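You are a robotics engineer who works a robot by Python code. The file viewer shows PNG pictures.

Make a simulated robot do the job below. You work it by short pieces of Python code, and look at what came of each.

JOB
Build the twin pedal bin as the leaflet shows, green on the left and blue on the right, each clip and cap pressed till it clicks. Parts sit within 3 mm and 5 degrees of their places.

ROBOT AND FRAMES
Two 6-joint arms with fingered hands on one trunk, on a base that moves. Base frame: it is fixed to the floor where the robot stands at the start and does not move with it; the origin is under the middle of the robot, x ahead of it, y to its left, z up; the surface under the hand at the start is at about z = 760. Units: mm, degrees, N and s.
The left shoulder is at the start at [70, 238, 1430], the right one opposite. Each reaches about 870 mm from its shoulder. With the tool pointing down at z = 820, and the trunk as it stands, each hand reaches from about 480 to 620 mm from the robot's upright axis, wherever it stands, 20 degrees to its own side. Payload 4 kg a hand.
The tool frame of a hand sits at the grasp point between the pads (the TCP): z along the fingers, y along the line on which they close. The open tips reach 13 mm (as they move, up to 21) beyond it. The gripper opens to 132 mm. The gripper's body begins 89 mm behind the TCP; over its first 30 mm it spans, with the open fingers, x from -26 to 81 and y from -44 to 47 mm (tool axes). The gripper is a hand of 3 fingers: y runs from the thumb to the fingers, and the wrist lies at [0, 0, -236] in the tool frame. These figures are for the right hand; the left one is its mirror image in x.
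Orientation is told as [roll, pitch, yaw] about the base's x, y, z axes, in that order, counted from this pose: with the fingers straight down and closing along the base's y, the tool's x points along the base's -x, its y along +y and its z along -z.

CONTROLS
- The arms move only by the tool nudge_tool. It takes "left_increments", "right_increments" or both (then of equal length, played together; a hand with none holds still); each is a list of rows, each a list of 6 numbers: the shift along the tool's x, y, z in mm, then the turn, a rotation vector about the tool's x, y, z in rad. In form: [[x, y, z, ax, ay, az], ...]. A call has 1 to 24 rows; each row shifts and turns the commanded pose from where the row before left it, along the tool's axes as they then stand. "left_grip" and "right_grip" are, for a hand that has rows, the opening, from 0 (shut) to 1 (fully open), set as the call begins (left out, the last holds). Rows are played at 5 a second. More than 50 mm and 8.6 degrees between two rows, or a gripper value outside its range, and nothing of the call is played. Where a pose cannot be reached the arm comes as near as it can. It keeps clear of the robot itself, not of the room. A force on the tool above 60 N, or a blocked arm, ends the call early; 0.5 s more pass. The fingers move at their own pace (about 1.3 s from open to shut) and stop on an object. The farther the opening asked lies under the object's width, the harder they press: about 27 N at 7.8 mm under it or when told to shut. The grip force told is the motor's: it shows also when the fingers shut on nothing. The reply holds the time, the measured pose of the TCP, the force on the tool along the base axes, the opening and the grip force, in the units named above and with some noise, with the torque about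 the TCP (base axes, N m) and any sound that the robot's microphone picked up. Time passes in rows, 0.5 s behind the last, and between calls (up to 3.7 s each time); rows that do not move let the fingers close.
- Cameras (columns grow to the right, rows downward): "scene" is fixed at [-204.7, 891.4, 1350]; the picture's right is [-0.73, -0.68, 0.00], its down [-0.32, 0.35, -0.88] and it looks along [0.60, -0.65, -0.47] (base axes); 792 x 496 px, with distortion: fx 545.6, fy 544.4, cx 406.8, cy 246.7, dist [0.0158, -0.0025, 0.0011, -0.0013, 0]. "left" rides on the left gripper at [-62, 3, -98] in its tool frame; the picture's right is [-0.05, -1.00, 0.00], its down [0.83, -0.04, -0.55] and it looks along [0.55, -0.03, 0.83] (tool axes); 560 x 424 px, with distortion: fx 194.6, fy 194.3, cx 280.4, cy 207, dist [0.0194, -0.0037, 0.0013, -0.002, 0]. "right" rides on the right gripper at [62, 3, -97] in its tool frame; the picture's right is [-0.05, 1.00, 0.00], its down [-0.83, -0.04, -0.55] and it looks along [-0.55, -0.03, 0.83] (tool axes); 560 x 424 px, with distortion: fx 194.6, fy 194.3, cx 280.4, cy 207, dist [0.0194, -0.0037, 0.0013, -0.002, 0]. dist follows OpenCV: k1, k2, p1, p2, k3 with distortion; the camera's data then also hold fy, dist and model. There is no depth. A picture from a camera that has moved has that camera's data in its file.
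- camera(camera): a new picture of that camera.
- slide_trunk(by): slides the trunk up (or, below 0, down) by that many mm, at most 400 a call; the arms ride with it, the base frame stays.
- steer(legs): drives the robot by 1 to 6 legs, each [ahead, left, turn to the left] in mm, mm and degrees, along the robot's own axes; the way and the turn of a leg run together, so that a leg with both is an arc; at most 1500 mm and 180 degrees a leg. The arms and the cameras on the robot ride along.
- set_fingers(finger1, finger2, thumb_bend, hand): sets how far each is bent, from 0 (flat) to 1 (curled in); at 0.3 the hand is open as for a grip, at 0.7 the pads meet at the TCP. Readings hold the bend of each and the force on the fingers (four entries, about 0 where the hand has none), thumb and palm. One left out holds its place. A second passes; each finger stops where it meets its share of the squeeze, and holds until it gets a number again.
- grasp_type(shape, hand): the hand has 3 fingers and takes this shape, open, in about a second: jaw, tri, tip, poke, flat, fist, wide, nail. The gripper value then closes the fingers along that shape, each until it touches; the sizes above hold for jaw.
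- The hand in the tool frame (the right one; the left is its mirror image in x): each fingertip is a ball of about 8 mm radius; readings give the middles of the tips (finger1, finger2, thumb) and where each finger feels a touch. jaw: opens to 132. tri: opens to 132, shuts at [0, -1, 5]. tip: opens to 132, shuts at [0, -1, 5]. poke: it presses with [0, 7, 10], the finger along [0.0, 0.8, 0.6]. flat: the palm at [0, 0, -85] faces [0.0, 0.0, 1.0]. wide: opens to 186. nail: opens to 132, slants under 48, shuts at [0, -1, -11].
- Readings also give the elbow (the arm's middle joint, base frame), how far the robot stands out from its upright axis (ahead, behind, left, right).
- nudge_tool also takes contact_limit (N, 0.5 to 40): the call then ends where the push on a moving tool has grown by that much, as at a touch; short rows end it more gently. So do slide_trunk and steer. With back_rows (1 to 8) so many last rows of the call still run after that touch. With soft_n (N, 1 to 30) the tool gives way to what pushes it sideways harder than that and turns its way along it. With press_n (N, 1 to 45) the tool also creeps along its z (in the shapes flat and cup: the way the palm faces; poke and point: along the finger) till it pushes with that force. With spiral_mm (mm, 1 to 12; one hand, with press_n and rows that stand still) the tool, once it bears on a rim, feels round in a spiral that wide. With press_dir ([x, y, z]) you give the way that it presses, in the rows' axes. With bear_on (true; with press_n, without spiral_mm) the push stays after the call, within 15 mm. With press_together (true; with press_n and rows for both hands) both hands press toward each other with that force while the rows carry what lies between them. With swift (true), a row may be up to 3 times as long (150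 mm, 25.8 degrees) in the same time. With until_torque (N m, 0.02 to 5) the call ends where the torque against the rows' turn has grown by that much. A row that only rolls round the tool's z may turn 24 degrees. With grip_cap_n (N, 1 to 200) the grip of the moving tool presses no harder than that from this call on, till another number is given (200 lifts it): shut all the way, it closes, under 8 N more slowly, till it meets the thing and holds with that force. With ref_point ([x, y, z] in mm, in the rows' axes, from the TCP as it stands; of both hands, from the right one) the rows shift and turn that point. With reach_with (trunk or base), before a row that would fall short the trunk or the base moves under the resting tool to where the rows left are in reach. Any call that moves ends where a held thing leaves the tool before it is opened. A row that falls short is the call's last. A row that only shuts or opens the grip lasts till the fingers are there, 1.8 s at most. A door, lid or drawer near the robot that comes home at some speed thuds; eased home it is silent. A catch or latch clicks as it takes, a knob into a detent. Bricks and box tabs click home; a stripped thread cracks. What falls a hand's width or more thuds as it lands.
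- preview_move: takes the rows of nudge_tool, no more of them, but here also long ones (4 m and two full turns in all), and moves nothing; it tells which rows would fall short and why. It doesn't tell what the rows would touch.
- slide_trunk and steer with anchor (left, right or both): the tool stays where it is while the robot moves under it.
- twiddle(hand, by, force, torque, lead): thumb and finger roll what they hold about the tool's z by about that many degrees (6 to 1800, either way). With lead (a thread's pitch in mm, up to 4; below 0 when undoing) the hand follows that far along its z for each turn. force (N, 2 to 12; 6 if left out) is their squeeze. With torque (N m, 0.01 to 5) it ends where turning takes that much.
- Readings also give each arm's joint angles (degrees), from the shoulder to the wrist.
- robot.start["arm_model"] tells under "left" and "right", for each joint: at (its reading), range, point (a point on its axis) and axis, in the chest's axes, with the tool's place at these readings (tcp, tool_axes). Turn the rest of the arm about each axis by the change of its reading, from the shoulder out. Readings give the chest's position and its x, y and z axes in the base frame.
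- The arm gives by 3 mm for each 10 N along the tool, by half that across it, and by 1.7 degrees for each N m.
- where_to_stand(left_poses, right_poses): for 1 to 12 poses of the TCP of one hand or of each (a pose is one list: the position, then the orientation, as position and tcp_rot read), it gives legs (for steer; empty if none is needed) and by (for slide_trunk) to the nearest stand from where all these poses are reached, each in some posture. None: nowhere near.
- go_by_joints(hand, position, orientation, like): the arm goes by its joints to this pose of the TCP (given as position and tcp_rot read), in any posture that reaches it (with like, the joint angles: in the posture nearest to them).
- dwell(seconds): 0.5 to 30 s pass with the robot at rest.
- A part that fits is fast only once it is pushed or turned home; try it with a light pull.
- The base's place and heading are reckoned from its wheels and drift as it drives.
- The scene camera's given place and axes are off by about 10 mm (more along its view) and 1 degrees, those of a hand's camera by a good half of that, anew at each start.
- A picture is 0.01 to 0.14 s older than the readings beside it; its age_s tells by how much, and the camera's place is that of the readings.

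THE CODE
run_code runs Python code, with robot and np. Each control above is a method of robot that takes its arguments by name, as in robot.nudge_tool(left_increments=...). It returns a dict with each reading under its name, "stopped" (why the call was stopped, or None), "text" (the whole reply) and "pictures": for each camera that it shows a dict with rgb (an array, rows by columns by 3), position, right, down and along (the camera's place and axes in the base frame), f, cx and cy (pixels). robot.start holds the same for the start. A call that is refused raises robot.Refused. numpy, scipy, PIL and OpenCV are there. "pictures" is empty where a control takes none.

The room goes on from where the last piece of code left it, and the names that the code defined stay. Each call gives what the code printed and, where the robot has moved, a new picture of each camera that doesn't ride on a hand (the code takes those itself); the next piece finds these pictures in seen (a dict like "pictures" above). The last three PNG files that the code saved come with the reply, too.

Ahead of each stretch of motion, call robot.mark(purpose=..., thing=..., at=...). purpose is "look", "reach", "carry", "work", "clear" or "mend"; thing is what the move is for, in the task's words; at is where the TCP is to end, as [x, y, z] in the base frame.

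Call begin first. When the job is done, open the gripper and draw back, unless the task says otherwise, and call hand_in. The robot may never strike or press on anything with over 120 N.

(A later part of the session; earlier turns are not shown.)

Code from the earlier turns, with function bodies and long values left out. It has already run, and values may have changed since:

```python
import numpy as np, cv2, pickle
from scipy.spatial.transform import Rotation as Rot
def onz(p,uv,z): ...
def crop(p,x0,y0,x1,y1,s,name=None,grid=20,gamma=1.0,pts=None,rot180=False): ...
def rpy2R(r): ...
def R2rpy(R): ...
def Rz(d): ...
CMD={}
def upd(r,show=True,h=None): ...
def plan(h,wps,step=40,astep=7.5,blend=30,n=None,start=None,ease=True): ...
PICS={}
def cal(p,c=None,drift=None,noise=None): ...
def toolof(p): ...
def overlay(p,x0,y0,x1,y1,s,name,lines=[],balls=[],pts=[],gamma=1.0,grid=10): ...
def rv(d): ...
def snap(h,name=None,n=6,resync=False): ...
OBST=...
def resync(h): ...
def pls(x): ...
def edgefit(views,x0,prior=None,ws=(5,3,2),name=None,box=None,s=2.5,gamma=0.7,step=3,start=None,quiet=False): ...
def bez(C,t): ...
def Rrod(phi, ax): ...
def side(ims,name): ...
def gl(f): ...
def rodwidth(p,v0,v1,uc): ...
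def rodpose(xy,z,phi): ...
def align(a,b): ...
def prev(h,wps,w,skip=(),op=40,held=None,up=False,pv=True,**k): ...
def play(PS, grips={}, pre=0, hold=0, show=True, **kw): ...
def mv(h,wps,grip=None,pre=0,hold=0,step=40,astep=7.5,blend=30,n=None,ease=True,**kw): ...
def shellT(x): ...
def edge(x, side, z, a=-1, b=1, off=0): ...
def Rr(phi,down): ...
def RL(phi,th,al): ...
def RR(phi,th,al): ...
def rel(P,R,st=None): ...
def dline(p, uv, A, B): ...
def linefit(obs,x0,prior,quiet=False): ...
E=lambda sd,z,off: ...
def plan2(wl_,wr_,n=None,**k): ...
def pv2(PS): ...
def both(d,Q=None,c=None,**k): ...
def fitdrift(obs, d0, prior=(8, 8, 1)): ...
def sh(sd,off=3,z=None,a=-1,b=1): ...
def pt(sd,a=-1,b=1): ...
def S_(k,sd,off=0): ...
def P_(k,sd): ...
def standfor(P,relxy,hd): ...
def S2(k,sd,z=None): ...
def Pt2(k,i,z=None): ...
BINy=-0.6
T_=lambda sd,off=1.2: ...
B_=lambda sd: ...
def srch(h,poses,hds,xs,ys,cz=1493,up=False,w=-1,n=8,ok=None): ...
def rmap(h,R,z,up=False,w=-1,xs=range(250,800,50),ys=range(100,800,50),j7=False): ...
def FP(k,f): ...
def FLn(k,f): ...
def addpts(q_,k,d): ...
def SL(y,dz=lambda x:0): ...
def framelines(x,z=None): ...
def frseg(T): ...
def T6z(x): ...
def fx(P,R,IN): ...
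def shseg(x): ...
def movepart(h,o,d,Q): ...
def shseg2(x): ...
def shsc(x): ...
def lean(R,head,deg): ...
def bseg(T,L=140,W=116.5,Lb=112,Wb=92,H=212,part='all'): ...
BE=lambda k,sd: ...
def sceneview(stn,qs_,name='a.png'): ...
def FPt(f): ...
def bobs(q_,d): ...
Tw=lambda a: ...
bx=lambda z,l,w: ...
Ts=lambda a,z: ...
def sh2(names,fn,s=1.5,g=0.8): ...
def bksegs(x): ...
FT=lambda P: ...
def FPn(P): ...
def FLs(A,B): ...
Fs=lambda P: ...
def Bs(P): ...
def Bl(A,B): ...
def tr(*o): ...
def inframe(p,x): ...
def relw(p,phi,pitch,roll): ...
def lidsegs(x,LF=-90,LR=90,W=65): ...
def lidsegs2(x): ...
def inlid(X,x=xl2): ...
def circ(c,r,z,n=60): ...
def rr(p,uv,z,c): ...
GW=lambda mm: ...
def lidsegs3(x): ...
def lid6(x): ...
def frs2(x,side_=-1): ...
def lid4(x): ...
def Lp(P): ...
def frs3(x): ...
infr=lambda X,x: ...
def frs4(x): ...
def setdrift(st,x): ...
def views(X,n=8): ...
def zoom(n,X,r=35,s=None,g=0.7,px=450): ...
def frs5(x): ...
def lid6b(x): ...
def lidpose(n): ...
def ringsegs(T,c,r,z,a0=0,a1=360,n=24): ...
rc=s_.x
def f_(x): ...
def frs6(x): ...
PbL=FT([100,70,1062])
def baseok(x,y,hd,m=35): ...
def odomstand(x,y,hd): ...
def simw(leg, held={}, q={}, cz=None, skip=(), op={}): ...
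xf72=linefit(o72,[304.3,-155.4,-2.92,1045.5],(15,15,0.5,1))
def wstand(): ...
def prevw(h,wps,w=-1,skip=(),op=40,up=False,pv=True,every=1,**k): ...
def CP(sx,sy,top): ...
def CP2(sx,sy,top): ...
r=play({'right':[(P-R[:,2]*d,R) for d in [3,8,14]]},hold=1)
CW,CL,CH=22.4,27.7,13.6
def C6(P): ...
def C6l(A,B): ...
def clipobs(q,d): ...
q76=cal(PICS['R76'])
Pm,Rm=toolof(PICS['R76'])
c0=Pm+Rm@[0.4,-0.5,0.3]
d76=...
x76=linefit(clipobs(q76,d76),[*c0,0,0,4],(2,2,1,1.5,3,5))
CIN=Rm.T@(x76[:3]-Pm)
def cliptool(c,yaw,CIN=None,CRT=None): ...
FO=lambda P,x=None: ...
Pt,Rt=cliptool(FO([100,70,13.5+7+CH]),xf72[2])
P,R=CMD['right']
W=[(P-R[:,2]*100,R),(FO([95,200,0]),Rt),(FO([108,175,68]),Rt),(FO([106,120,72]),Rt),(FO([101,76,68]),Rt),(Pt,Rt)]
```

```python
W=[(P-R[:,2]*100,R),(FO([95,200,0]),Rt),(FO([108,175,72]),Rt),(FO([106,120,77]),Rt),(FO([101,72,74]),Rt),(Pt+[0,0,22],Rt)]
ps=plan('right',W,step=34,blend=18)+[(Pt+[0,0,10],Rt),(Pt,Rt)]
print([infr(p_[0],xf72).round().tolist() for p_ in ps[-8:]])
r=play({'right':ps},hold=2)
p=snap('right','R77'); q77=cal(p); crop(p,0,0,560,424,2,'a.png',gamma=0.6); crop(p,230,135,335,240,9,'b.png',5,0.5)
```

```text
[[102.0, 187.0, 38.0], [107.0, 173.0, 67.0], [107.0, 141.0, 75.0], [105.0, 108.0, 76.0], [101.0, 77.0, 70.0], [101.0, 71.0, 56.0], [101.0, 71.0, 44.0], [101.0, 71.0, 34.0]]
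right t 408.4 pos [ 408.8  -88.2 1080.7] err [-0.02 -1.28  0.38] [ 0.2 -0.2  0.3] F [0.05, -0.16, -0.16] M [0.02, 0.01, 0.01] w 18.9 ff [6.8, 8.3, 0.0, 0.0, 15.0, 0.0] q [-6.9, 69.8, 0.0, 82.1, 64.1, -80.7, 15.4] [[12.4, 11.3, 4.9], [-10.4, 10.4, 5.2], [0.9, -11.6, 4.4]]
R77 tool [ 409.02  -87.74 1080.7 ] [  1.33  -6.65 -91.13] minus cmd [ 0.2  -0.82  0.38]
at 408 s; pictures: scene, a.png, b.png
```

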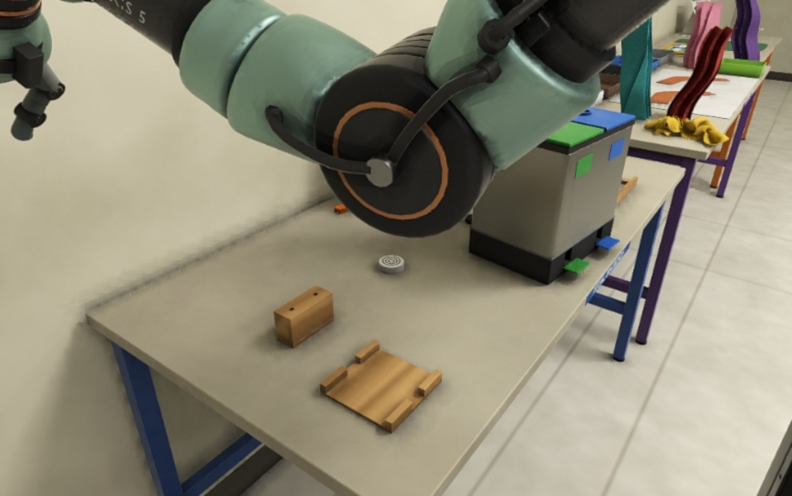

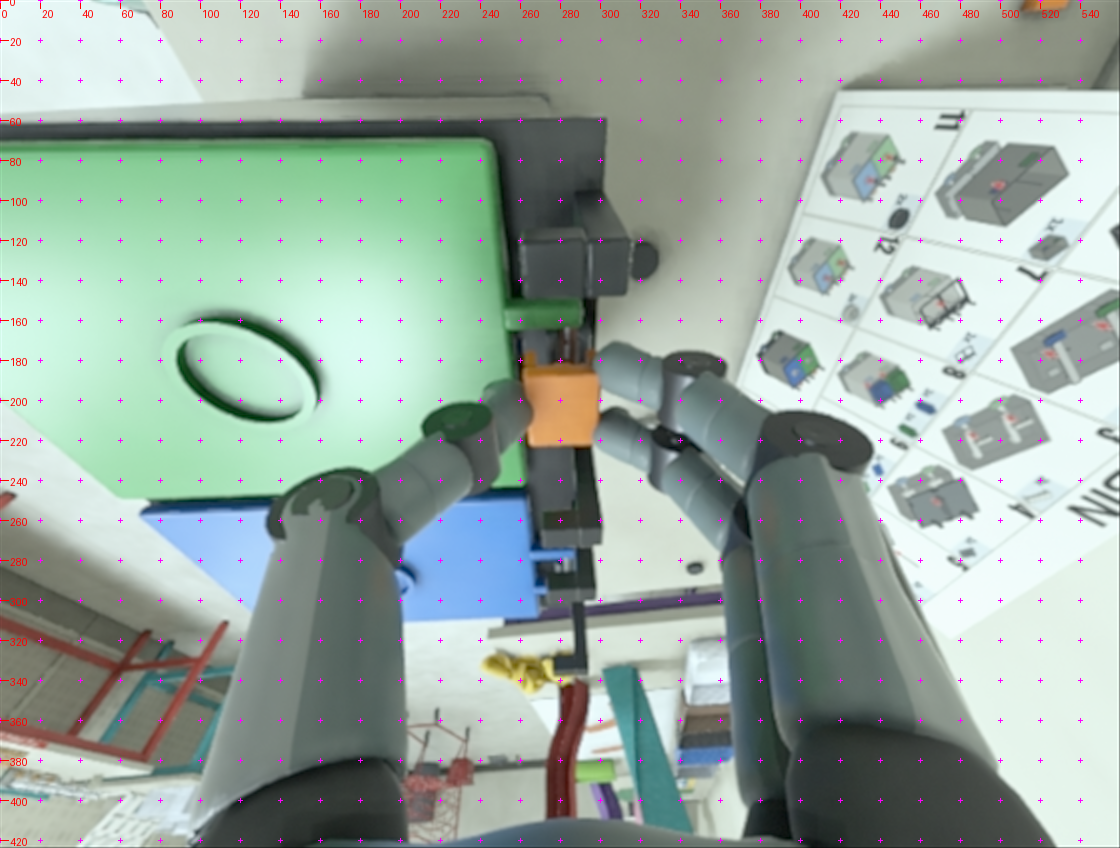

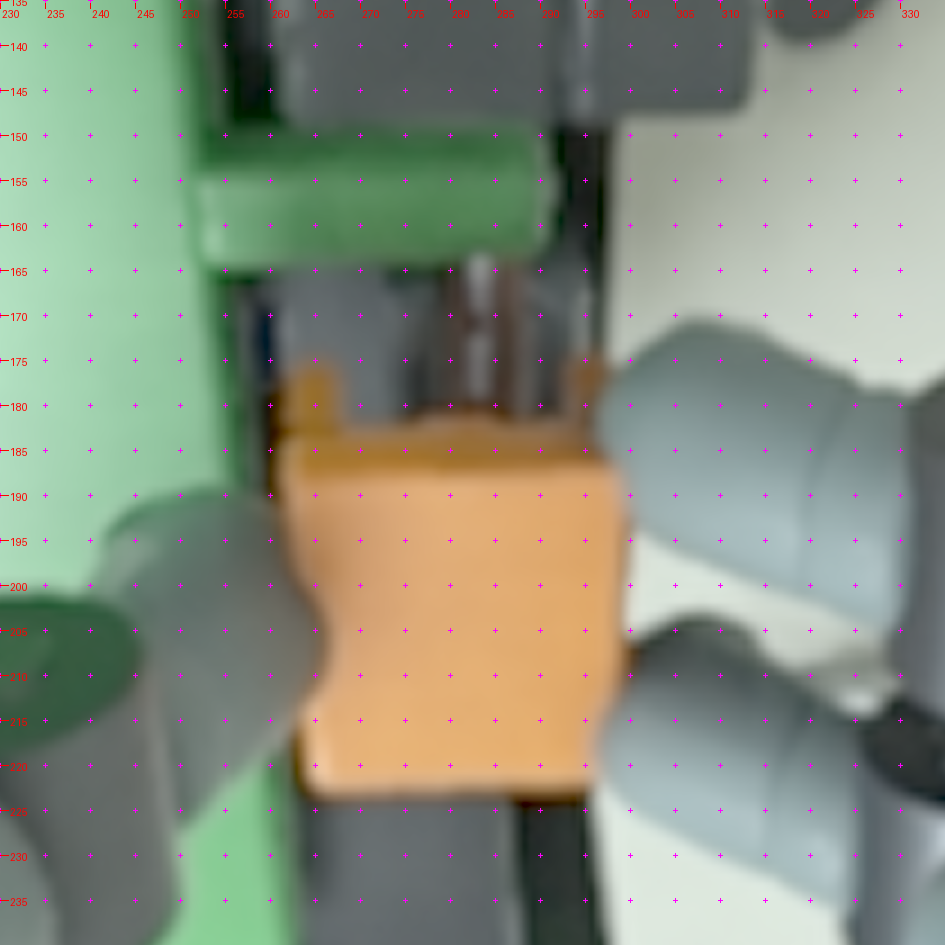

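```python
def frs7(x):
    T=lambda P:Rz(x[2])@np.array(P,float)+[x[0],x[1],x[3]]
    S=[([-30,140,0],[107,140,0]),([109.8,137,0],[109.8,125,0]),([109.8,92,0],[109.8,84,0]),([109.8,66,0],[109.8,60,0]),([109.8,42,0],[109.8,30,0]),([-70,5.4,7.4],[-45,5.4,7.4])]
    return [(T(a),T(b)) for a,b in S]+ringsegs(T,rc,rc[2],12,130,330,6)
o77=[(q77,FPn([109.8,140,0]),[(303,59)]),(q77,FLs([-30,140,0],[107,140,0]),[(10,62.5)]),(q77,FLs([109.8,140,0],[109.8,0,0]),[(297.8,160),(298,240)]),(q77,FPn([-99,5.3,7.4]),[(60,248.5)]),(q77,FPn([rc[0],rc[1],12]),[(121.5,185.5)])]
xf0=linefit(o77,xf72,(9,9,1,2))
xf77=edgefit([(q77,frs7,None)],xf0,prior=(3,3,0.5,1),ws=(2.5,1.5))
Pm,Rm=toolof(PICS['R77']); x77=linefit(clipobs(q77,dict(d76,eR=[(268,223),(293,222.9)],tFR=[(263.8,223)])),[*(Pm+Rm@CIN),0.3,0,-3.4],(1,1,0.5,1,1,3))
for xx in (xf0,xf77): print('clip top',infr(x77[:3],xx),'feet',infr(T6z(x77)([0,0,-CH]),xx),x77[5]-xx[2], 'pin',infr(onz(q77,(283.5,170),xx[3]+9),xx))
TF=FO
L=[[TF([92.4,85,13.5],xf77),TF([92.4,55,13.5],xf77)],[TF([107.3,85,13.5],xf77),TF([107.3,55,13.5],xf77)],[TF([92.4,85,0],xf77),TF([92.4,85,13.5],xf77),TF([107.3,85,13.5],xf77),TF([107.3,85,0],xf77)]]
overlay(q77,245,145,315,200,16,'a.png',lines=L,grid=5,gamma=0.45); crop(q77,245,145,315,200,16,'b.png',5,0.45)
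```

```text
fit [ 307.16 -153.22   -3.47 1046.32] +- [0.25 0.24 0.12 0.49] res [-0.2, -0.1, 2.5, -0.2, -4.6, 0.3, 0.7, 2.2, 3.8]
fit [ 307.03 -153.16   -3.53 1048.19] +- [0.16 0.09 0.08 0.12] [(0, 0, 66, -0.3, 0.7), (0, 1, 9, 0.2, 0.2), (0, 2, 4, -0.1, 0.1), (0, 3, 2, 0.5, 0.6), (0, 4, 1, 1.4, 1.4), (0, 5, 10, 0.7, 0.7), (0, 6, 5, -0.6, 0.6), (0, 7, 6, -0.4, 0.4), (0, 8, 7, -0.2, 0.4), (0, 9, 6, -0.1, 0.3), (0, 10, 5, 0.1, 0.1), (0, 11, 4, -0.1, 0.4)]
fit [ 408.38  -88.2  1080.68   -0.28    0.04   -3.79] +- [0.16 0.33 0.42 0.65 0.78 0.68] res [0.1, 0.1, 0.1, 0.0, 0.0, -0.1, 0.1, 0.4, -0.0, -0.0, 0.1, 0.5, 0.3]
clip top [97.1  71.02 34.36] feet [97.1  70.95 20.76] -0.3275449305183473 pin [99.58 81.52  9.  ]
clip top [97.16 71.07 32.48] feet [97.16 71.   18.88] -0.26600016907518853 pin [99.55 82.62  9.  ]
at 408 s; pictures: a.png, b.png
```

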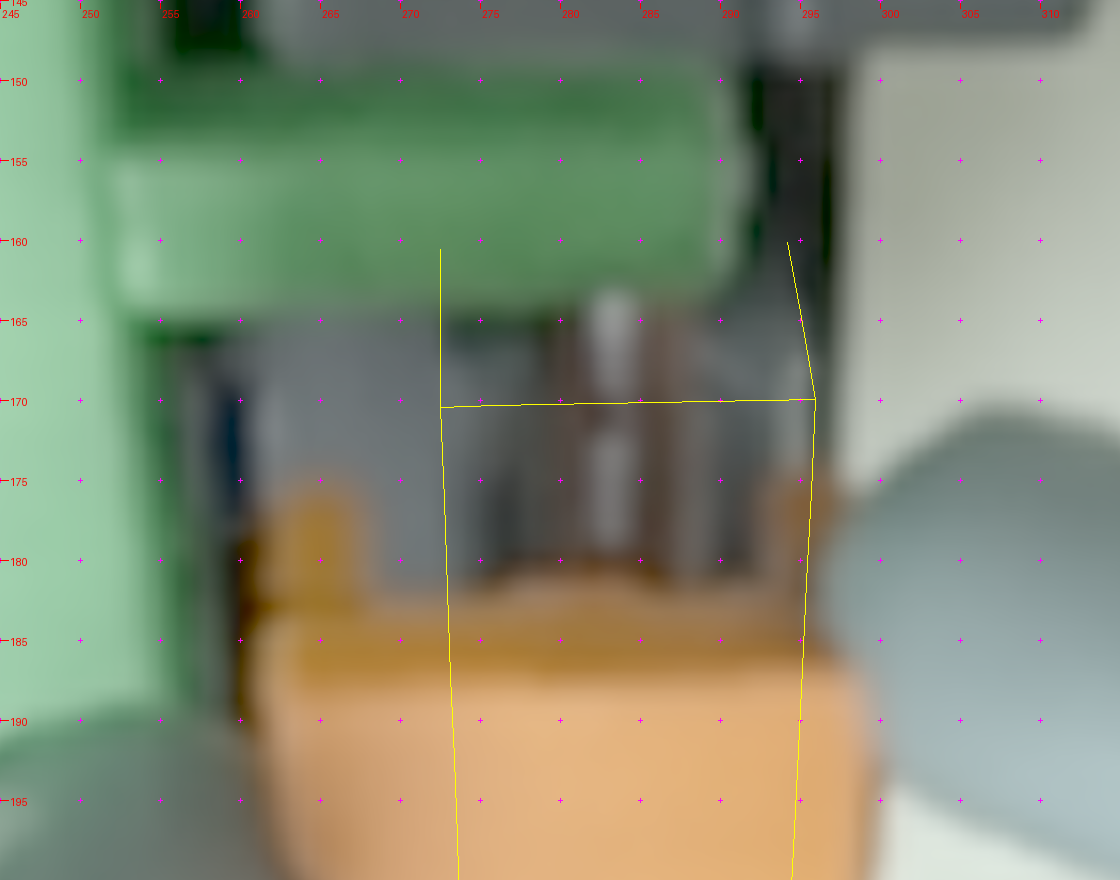

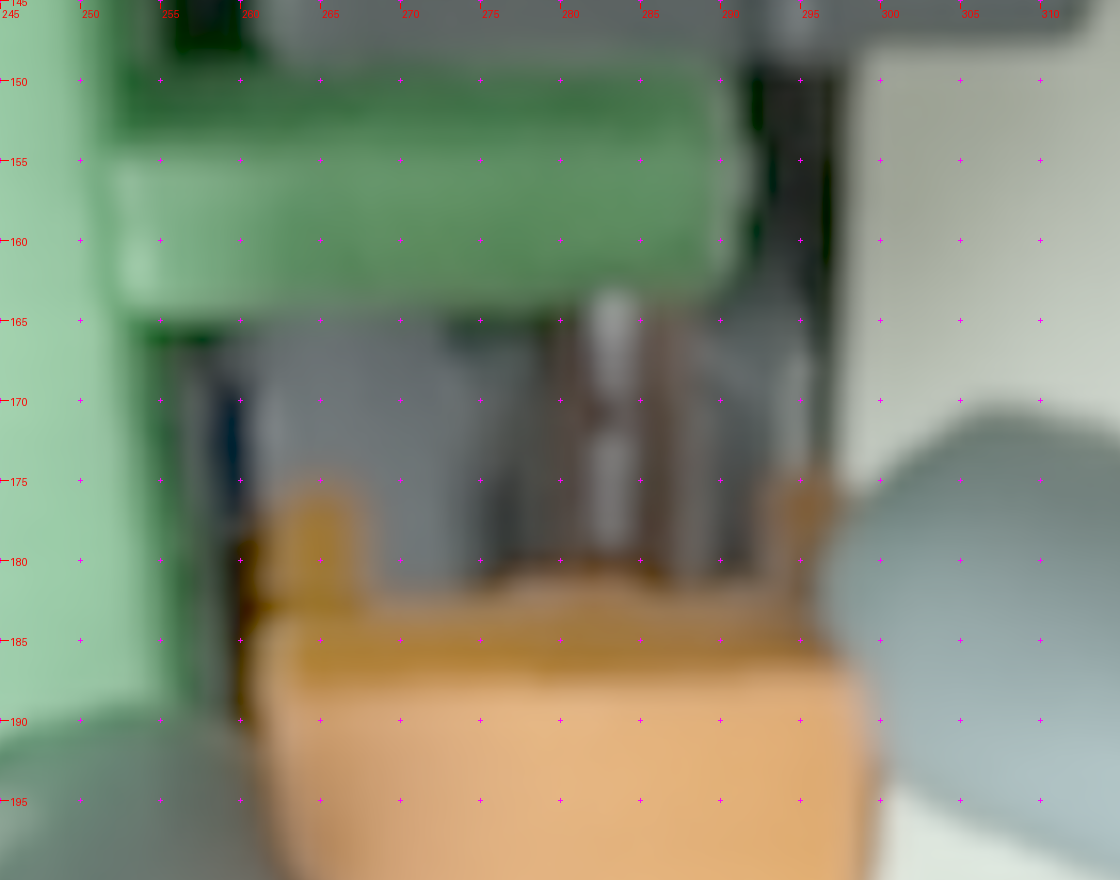

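```python
d=Rz(xf77[2])@[2.75,-1.0,-3.0]
P1,R1=movepart('right',x77[:3],d,Rz(0.3)); P,R=CMD['right']
r=play({'right':[((P+P1)/2+[0,0,1],R1),(P1,R1)]},hold=2,contact_limit=3)
p=snap('right','R78'); q78=cal(p)
xf78=edgefit([(q78,frs7,None)],xf77,prior=(3,3,0.3,1),ws=(2.5,1.5),quiet=True)
Pm,Rm=toolof(p); CIN=toolof(PICS['R77'])[1].T@(x77[:3]-toolof(PICS['R77'])[0]); c=Pm+Rm@CIN; print(xf78,'clip top',infr(c,xf78))
L=[[TF([92.4,85,13.5],xf78),TF([92.4,55,13.5],xf78)],[TF([107.3,85,13.5],xf78),TF([107.3,55,13.5],xf78)]]
overlay(q78,245,145,315,200,12,'a.png',lines=L,grid=5,gamma=0.45); crop(q78,245,145,315,200,12,'b.png',5,0.45)
```

```text
right t 409.3 pos [ 409.3  -90.4 1076.5] err [-2.2  -2.31 -0.82] [ 0.2 -0.2 -0.1] F [0.01, -0.15, -0.03] M [0.02, 0.01, -0.01] w 18.9 ff [6.8, 8.2, 0.0, 0.0, 15.0, 0.1] q [-5.7, 68.5, 0.0, 81.0, 62.9, -81.3, 14.4] [[11.6, 11.2, 4.6], [-11.0, 9.6, 4.4], [0.4, -12.4, 4.1]]
R78 tool [ 409.59  -88.92 1076.62] [  1.14  -6.58 -91.21] minus cmd [-1.91 -0.83 -0.71]
[ 306.15 -152.12   -3.58 1048.05] clip top [98.69 69.04 28.54]
at 409 s; pictures: scene, a.png, b.png
```

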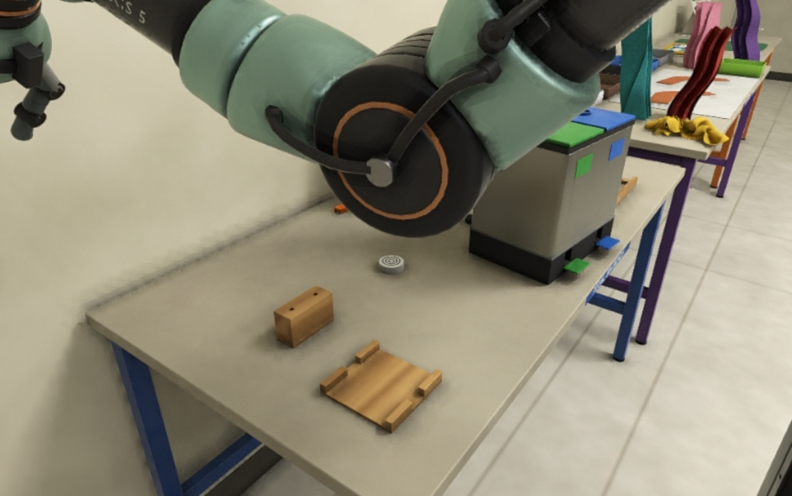

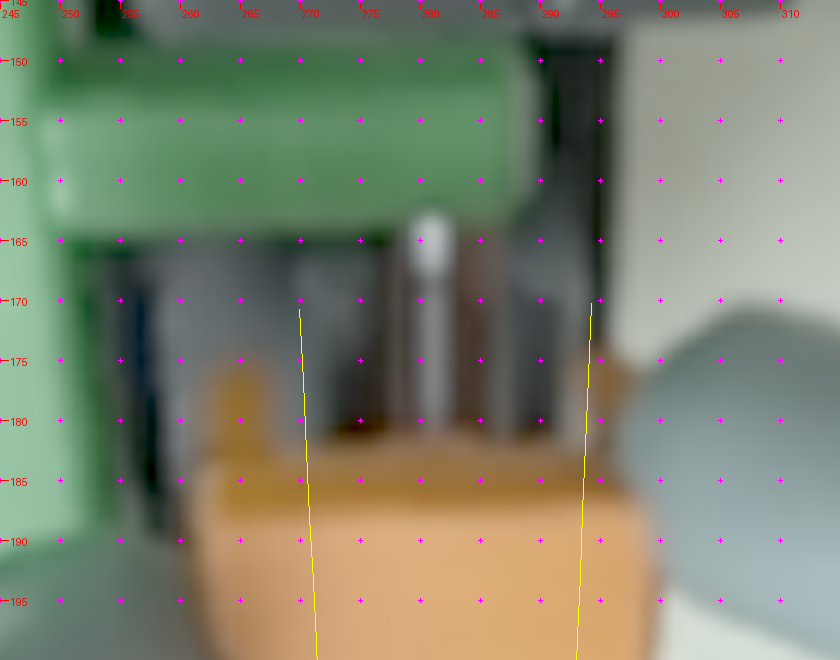

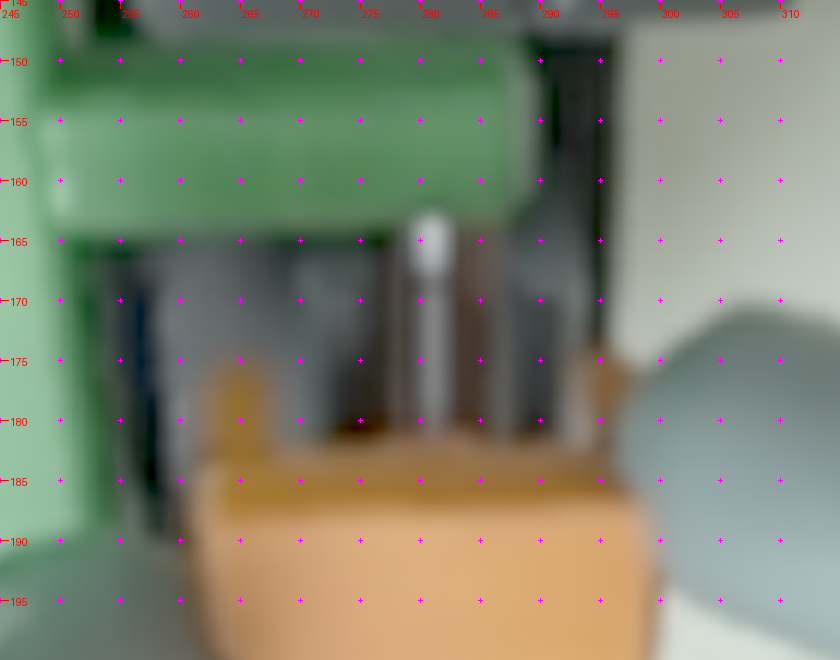

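```python
P,R=CMD['right']; dv=Rz(xf77[2])@[1.0,0.7,0]
robot.mark(purpose='work',thing='orange hinge clip',at=list(map(float,toolof(PICS['R78'])[0]+dv-[0,0,11])))
r=play({'right':[(P+dv-[0,0,d],R) for d in [0.3,1.5,3,4.5,6,7.5,9,10.5,12]]},contact_limit=5)
r=upd(robot.dwell(seconds=0.5),False); print(r['right_mean force'],r['right_moment'],r['right_position'],r.get('right_touch'),r['right_finger forces'])
p=snap('right','R79'); q79=cal(p)
xf79=edgefit([(q79,frs7,None)],xf78,prior=(3,3,0.3,1),ws=(2.5,1.5),quiet=True)
Pm,Rm=toolof(p); c=Pm+Rm@CIN; print(xf79,'clip top',infr(c,xf79))
crop(q79,230,145,335,240,9,'b.png',5,0.5)
```

```text
right t 411.9 pos [ 411.3  -88.  1067.5] err [-1.24 -0.55  2.18] [ 0.3 -0.2 -0.1] F [-1.6, 0.4, 1.4] M [0.02, 0.0, 0.01] w 19.2 ff [6.8, 8.1, 0.1, 0.0, 17.2, 0.0] q [-3.6, 65.7, 0.0, 79.5, 60.0, -82.3, 13.1] [[12.0, 10.6, 4.2], [-11.1, 9.4, 5.8], [0.0, -12.6, 4.9]]
STOPPED stopped in row 9 (right hand): the force on the tool changed by as much as was asked; the commanded pose now lies on the row's line, as far along as the tool got
[-1.05, 0.78, 1.83] [0.01, 0.05, 0.01] [411.3, -88.0, 1067.5] [[11.7, 11.1, 3.5], [-11.5, 9.8, 5.3], [-0.4, -12.8, 5.6]] [6.8, 8.0, 0.0, 0.0, 17.4, 0.0]
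R79 tool [ 413.02  -87.61 1068.55] [  1.2   -6.45 -91.2 ] minus cmd [0.83 0.17 0.54]
[ 307.5  -152.95   -3.28 1047.96] clip top [101.    70.77  20.55]
at 412 s; pictures: scene, b.png
```

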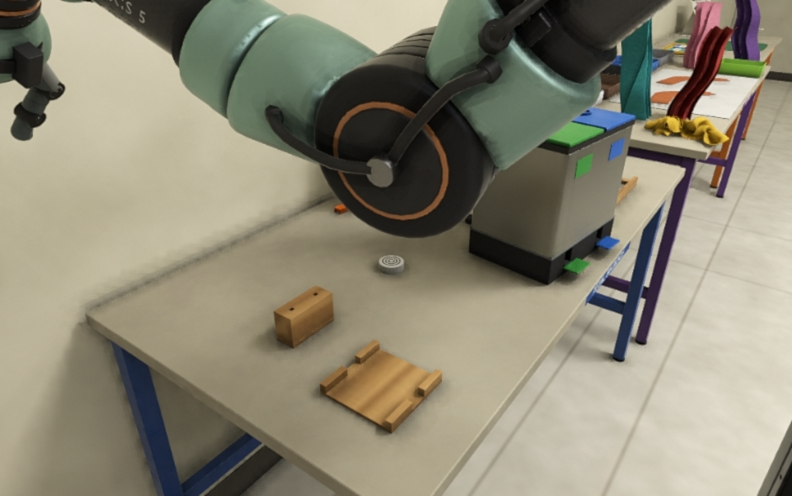

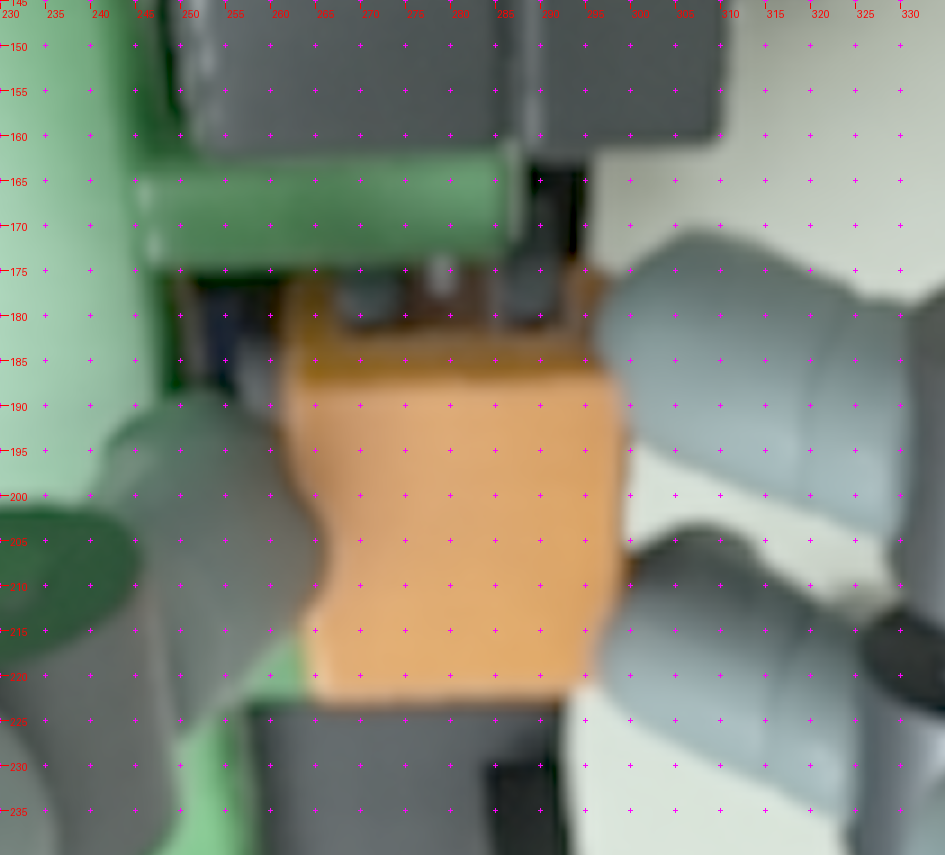

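```python
P,R=CMD['right']; Pm,Rm=toolof(PICS['R79'])
Rv=rpy2R([0,0,-3.4-90]); Rcv=Rv@Rm.T@R
Ptop=FPn([99.85-8,70,20.5+14+4])(xf79); dP=Ptop-Pm; print(dP)
robot.mark(purpose='work',thing='orange hinge clip',at=list(map(float,Ptop-[0,0,8])))
from scipy.spatial.transform import Slerp
sl=Slerp([0,1],Rot.from_matrix([R,Rcv])); Rs=lambda f:sl(f).as_matrix()
r=play({'right':[(P+[-0.4,0,0.5],R),(P+[-0.4,0,1.2],R),(P+[-0.4,0,6],Rs(0.2)),(P+[-0.4,dP[1]/2,13],Rs(0.6)),(P+[-1,dP[1],dP[2]],Rcv)]},{'right':GW(29)})
p=snap('right','R80'); q80=cal(p); crop(q80,230,135,335,240,9,'b.png',5,0.5)
```

```text
[-9.82 -0.7  17.92]
right t 414.4 pos [ 409.7  -89.7 1086.6] err [-1.49 -1.21  0.68] [-0.2  0.2  0.2] F [-0.1, -0.1, -0.3] M [-0.02, 0.03, 0.01] w 29.3 ff [0.0, 0.1, 0.0, 0.1, 0.0, 0.1] q [-4.9, 70.5, 0.0, 76.8, 71.8, -81.0, 11.5] 
R80 tool [ 409.94  -87.97 1084.75] [ -0.21  -0.22 -93.23] minus cmd [-1.25  0.51 -1.18]
at 414 s; pictures: scene, b.png
```

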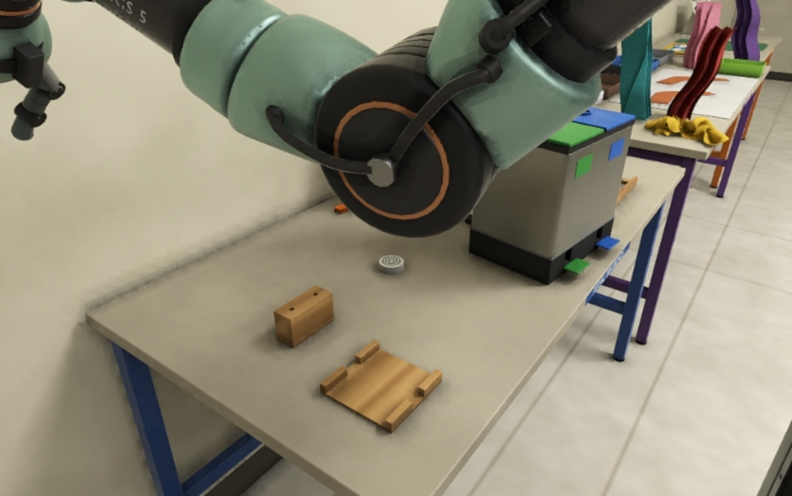

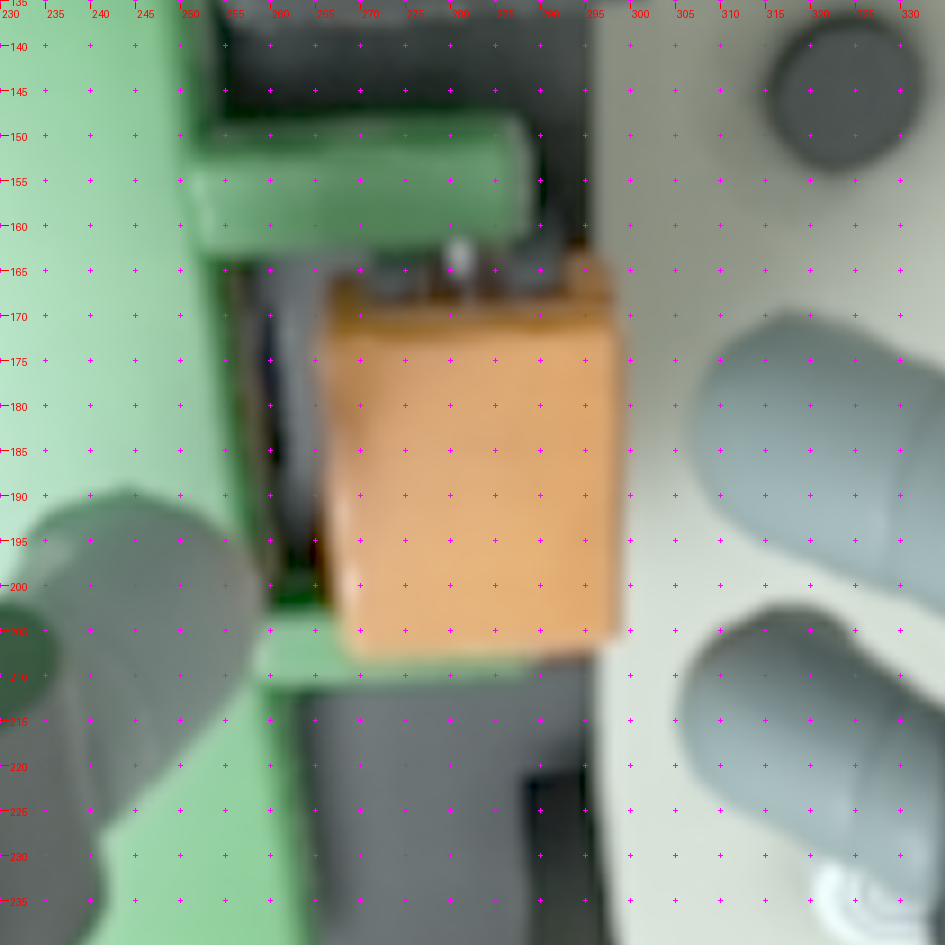

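```python
def CT(sx,sy): return lambda x:Rz(x[3])@np.array([sx*CW/2,sy*CL/2,0])+x[:3]
xk=linefit([(q80,CT(-1,1),[(265.7,172.8)]),(q80,CT(1,1),[(299.3,171.3)]),(q80,CT(1,-1),[(299,206.8)]),(q80,CT(-1,-1),[(268.3,208.6)])],[411,-88,1067,-3.4],(9,9,3,3))
xf80=edgefit([(q80,frs7,None)],xf79,prior=(3,3,0.3,1),ws=(2.5,1.5),quiet=True); print(xf80,infr(xk[:3],xf80))
Pm,Rm=toolof(PICS['R80']); ct=Rm.T@(xk[:3]-Pm); print('clip top in tool',ct)
P,R=CMD['right']; dv=R@[ct[0],ct[1]-7.3,0]; print(dv)
```

```text
fit [ 410.61  -88.62 1065.37   -3.7 ] +- [0.19 0.67 1.24 0.61] res [-0.6, 0.1, 0.3, 0.2, 0.2, 0.2, 0.1, -0.5]
[ 306.79 -152.33   -3.48 1047.43] [99.75 69.9  17.94]
clip top in tool [-0.53  0.78 19.37]
[-6.54 -0.14  0.  ]
at 414 s; pictures: none, as the robot has not moved
```

```python
r=play({'right':[(P+dv*0.5,R),(P+dv,R),(P+dv-[0,0,2],R)]},{'right':0},grip_cap_n=200)
P,R=CMD['right']
r=play({'right':[(P-[0,0,d],R) for d in [2,3.5,5,6.5,8,9.5,11,12.5]]},contact_limit=14)
print(r['right_fingertips'])
p=snap('right','R81'); q81=cal(p); crop(q81,230,135,335,240,9,'b.png',5,0.5)
```

```text
right t 415.5 pos [ 403.1  -89.1 1082.9] err [-1.55 -0.47 -1.03] [-0.2  0.2  0.2] F [-0.7, -0.3, -0.2] M [-0.02, -0.02, -0.02] w 7.0 ff [0.1, 0.0, 0.0, 0.0, 0.0, 0.0] q [-8.5, 72.7, 0.0, 78.4, 74.5, -78.3, 12.8] 
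right t 417.5 pos [ 402.2  -89.6 1077.1] err [-2.45 -0.97  5.67] [-0.5  0.2  0.2] F [-1.4, -1.4, 13.9] M [0.03, 0.02, -0.01] w 0.0 ff [0.0, 0.1, 0.0, 0.0, 0.0, 0.1] q [-6.5, 70.1, 0.0, 76.8, 71.7, -79.4, 11.4] 
[[11.8, 0.2, 2.3], [-12.9, 0.1, 3.2], [-0.3, -1.4, 1.6]]
R81 tool [ 402.98  -88.42 1077.87] [ -0.23  -0.42 -93.14] minus cmd [-1.66  0.21  6.44]
at 418 s; pictures: scene, b.png
```

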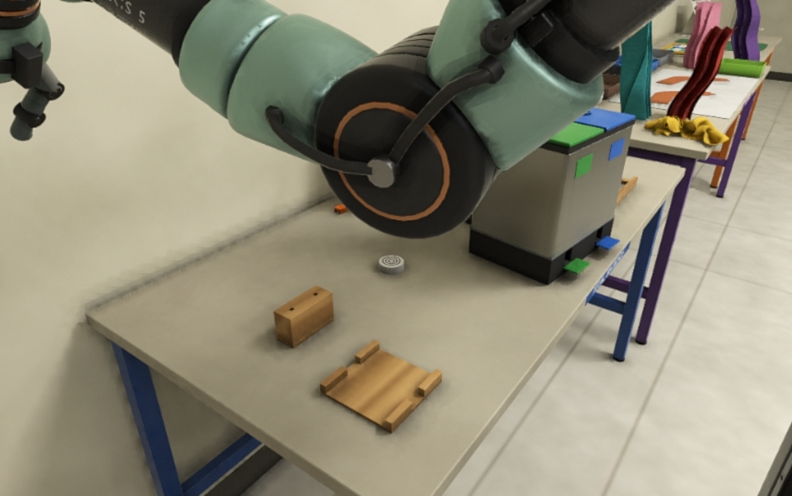

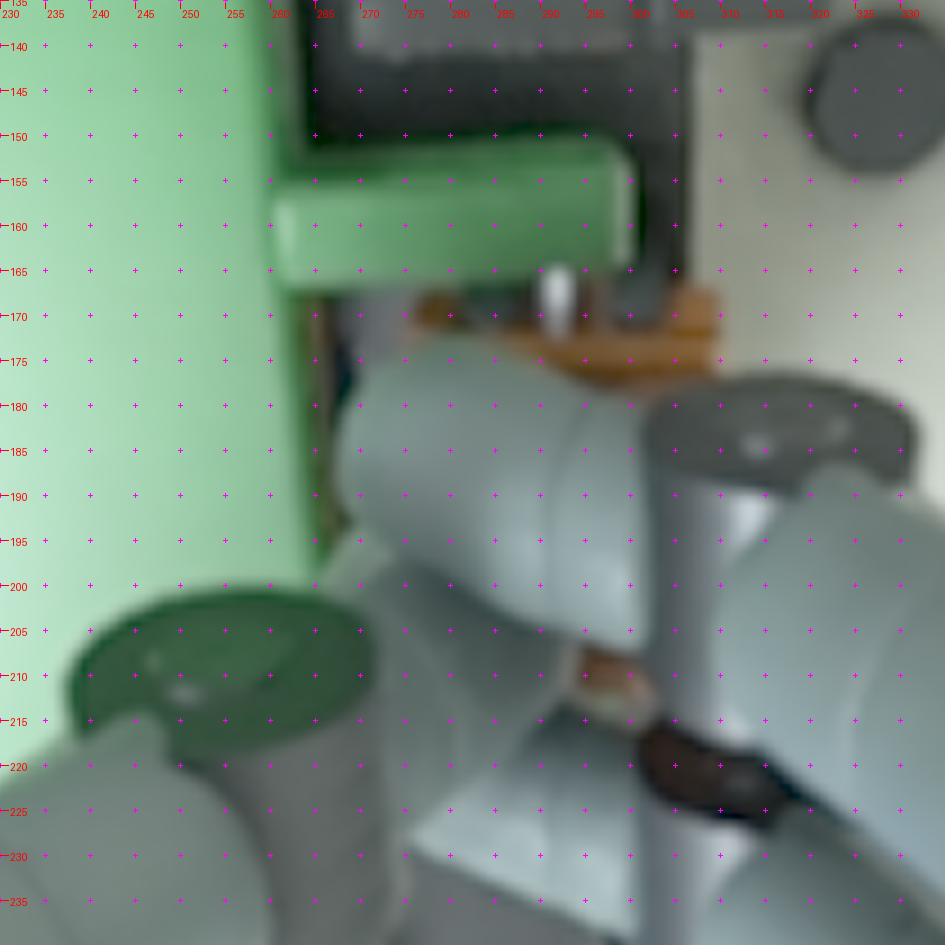

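```python
P,R=CMD['right']; Pm,Rm=toolof(PICS['R81']); dv=Rm@[0,(Rm.T@(xk[:3]-Pm))[1]-0.8,0]; dv[2]=0; print(dv)
robot.mark(purpose='mend',thing='orange hinge clip',at=list(map(float,Pm+dv)))
r=play({'right':[(P+[0,0,5],R),(P+dv*0.3+[0,0,9.5],R),(P+dv+[0,0,9.5],R)]},hold=1)
p=snap('right','R82'); crop(cal(p),230,135,335,240,6,'a.png',5,0.5)
P,R=CMD['right']
robot.mark(purpose='work',thing='orange hinge clip',at=list(map(float,Pm+dv)))
r=play({'right':[(P-[0,0,d],R) for d in [2,4,6,8,9.5,11,12.5,14]]},contact_limit=20)
print(r['right_fingertips'])
p=snap('right','R83'); q81=cal(p); crop(q81,230,135,335,240,6,'b.png',5,0.5)
```

```text
[ 6.87 -0.38  0.  ]
right t 418.7 pos [ 410.3  -91.4 1081.1] err [-1.21 -2.39  0.17] [-0.3  0.3  0.2] F [0.0, 0.4, -0.3] M [0.0, 0.01, 0.0] w 0.0 ff [0.1, 0.0, 0.0, 0.0, 0.1, 0.0] q [-4.2, 69.3, 0.0, 76.0, 70.6, -81.2, 10.8] 
R82 tool [ 410.34  -89.35 1080.6 ] [ -0.28  -0.45 -93.28] minus cmd [-1.18 -0.34 -0.32]
right t 421.2 pos [ 413.3  -90.5 1076.3] err [ 1.79 -1.49  9.37] [-0.1  0.1  0.2] F [1.8, -0.3, 3.3] M [-0.01, 0.0, 0.02] w 0.0 ff [0.0, 0.0, 0.0, 0.0, 0.0, 0.0] q [-3.0, 68.1, 0.0, 75.1, 69.3, -81.7, 10.1] 
STOPPED stopped in row 8 (right hand): the force on the tool changed by as much as was asked; the commanded pose now lies on the row's line, as far along as the tool got
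HEARD snap
[[12.0, -1.5, 3.5], [-11.9, -0.6, 2.7], [0.2, -1.9, 0.9]]
R83 tool [ 412.09  -89.26 1078.07] [ -0.24  -0.33 -93.21] minus cmd [-0.61  0.62  0.89]
at 421 s; pictures: scene, a.png, b.png
```

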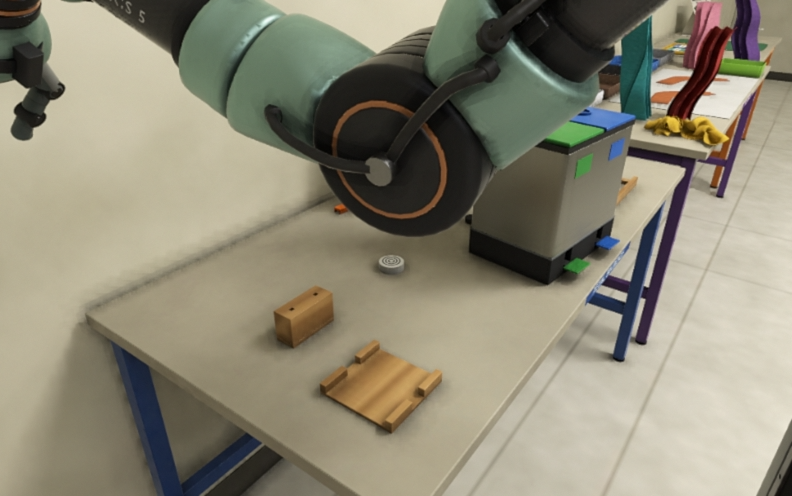

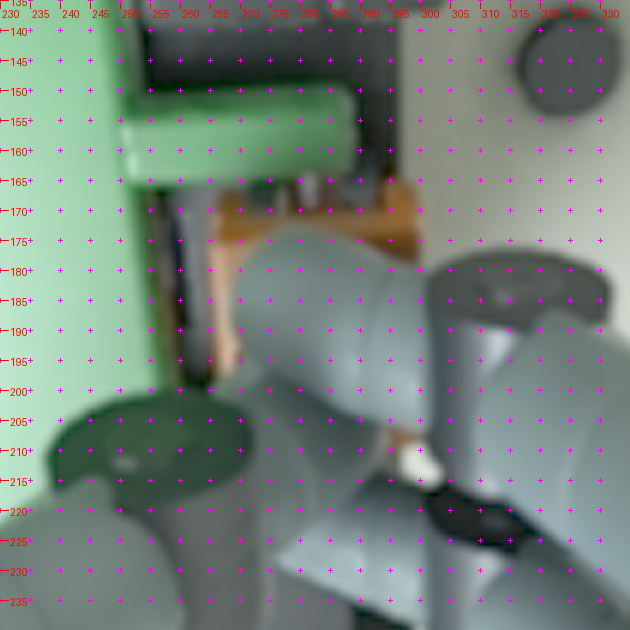

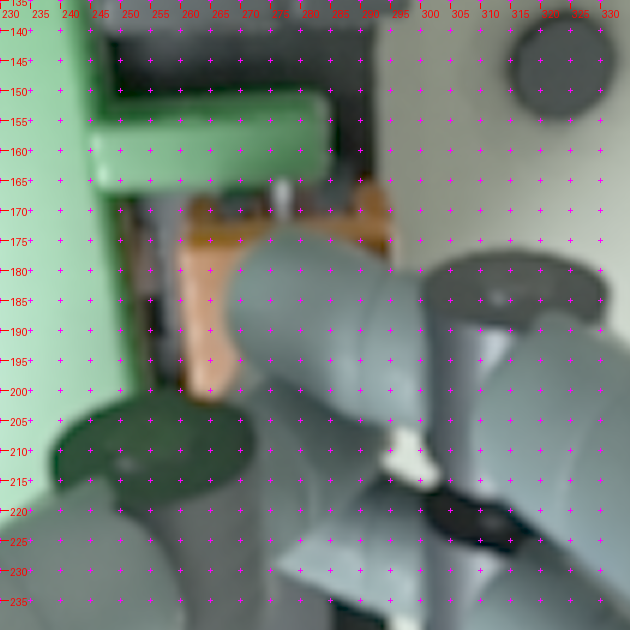

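```python
setdrift(16,[306.8,-152.6,-3.45])
for nm,X in [('discA',[508,-119,766]),('discB',[686,-751,766]),('capB',[537,-363,770]),('capA',[494,180,770])]:
    print(nm,views(X,14))
```

```text
[ 8.71 25.92  2.85]
discA [(1.51, 'L13', [344.0, 338.0], [29, 27, 25]), (1.54, 'L26', [15.0, 233.0], [61, 58, 55]), (1.55, 'L12', [336.0, 320.0], [48, 45, 43]), (1.57, 'L25', [33.0, 224.0], [59, 57, 53]), (1.58, 'L35', [283.0, 280.0], [88, 85, 81]), (1.59, 'L33', [283.0, 278.0], [121, 120, 116]), (1.59, 'L34', [283.0, 279.0], [107, 106, 101]), (1.61, 'L27', [89.0, 194.0], [58, 56, 53]), (1.61, 'L6', [234.0, 289.0], [63, 61, 57]), (1.63, 'L32', [281.0, 264.0], [99, 97, 89]), (1.66, 'L37', [193.0, 114.0], [58, 55, 52]), (1.67, 'L11', [328.0, 282.0], [59, 57, 53]), (1.67, 'L36', [193.0, 114.0], [63, 61, 57]), (1.68, 'L14', [316.0, 291.0], [60, 58, 54])]
discB [(1.21, 'R18', [213.0, 301.0], [81, 92, 95]), (1.34, 'R17', [220.0, 272.0], [48, 56, 57]), (2.15, 'R16', [243.0, 176.0], [48, 56, 57]), (2.16, 'R37', [294.0, 29.0], [50, 58, 59]), (2.65, 'R34', [259.0, 62.0], [48, 54, 56]), (2.82, 'R48', [48.0, 370.0], [38, 44, 45]), (2.82, 'R52', [45.0, 364.0], [36, 42, 42]), (2.83, 'R45', [57.0, 359.0], [36, 42, 42]), (2.83, 'R49', [50.0, 368.0], [32, 38, 38]), (2.83, 'R51', [44.0, 365.0], [36, 42, 43]), (2.85, 'R46', [58.0, 359.0], [33, 38, 39]), (2.85, 'R50', [65.0, 346.0], [33, 39, 40]), (2.85, 'R53', [52.0, 355.0], [37, 44, 45]), (2.86, 'R47', [64.0, 352.0], [34, 41, 41])]
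capB [(1.5, 'R51', [299.0, 327.0], [177, 201, 200]), (1.5, 'R52', [300.0, 326.0], [152, 174, 173]), (1.51, 'R48', [305.0, 332.0], [203, 228, 228]), (1.51, 'R49', [304.0, 331.0], [199, 225, 224]), (1.54, 'R45', [303.0, 317.0], [177, 200, 198]), (1.54, 'R53', [298.0, 316.0], [162, 183, 182]), (1.55, 'R46', [303.0, 319.0], [144, 167, 166]), (1.56, 'R50', [302.0, 306.0], [161, 182, 181]), (1.57, 'R47', [302.0, 310.0], [137, 159, 159]), (1.62, 'R44', [302.0, 297.0], [143, 165, 164]), (2.13, 'L51', [300.0, 228.0], [205, 197, 182]), (2.13, 'R0', [284.0, 208.0], [182, 205, 205]), (2.19, 'L8', [18.0, 353.0], [246, 240, 229]), (2.19, 'R2', [168.0, 169.0], [153, 176, 178])]
capA [(1.81, 'R26', [372.0, 194.0], [5, 32, 8]), (1.81, 'R8', [241.0, 313.0], [40, 44, 34]), (1.81, 'R9', [237.0, 312.0], [40, 44, 34]), (1.94, 'R10', [244.0, 302.0], [45, 49, 39]), (2.05, 'L61', [388.0, 297.0], [53, 48, 33]), (2.09, 'S0', [392.0, 264.0], [94, 92, 80]), (2.09, 'S1', [392.0, 264.0], [127, 126, 115]), (2.09, 'S10', [392.0, 264.0], [120, 118, 103]), (2.09, 'S11', [392.0, 264.0], [119, 116, 101]), (2.09, 'S12', [392.0, 264.0], [114, 111, 97]), (2.09, 'S13', [392.0, 264.0], [112, 109, 94]), (2.09, 'S14', [392.0, 264.0], [115, 112, 98]), (2.09, 'S15', [392.0, 264.0], [113, 111, 96]), (2.09, 'S16', [392.0, 264.0], [136, 133, 120])]
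at 421 s; pictures: none, as the robot has not moved
```

```python
side([zoom(n,[686,-751,766],30,g=0.5) for n in ('R18','R17','R37','R50')],'a.png')
side([zoom(n,[508,-119,766],30,g=0.5) for n in ('L51','R80','R2','L72')],'b.png')
side([zoom(n,[537,-363,770],45,g=0.9) for n in ('R48','R50','R44')]+[zoom('S19',[494,180,770],45,g=0.9)],'c.png')
```

```text
at 421 s; pictures: a.png, b.png, c.png
```

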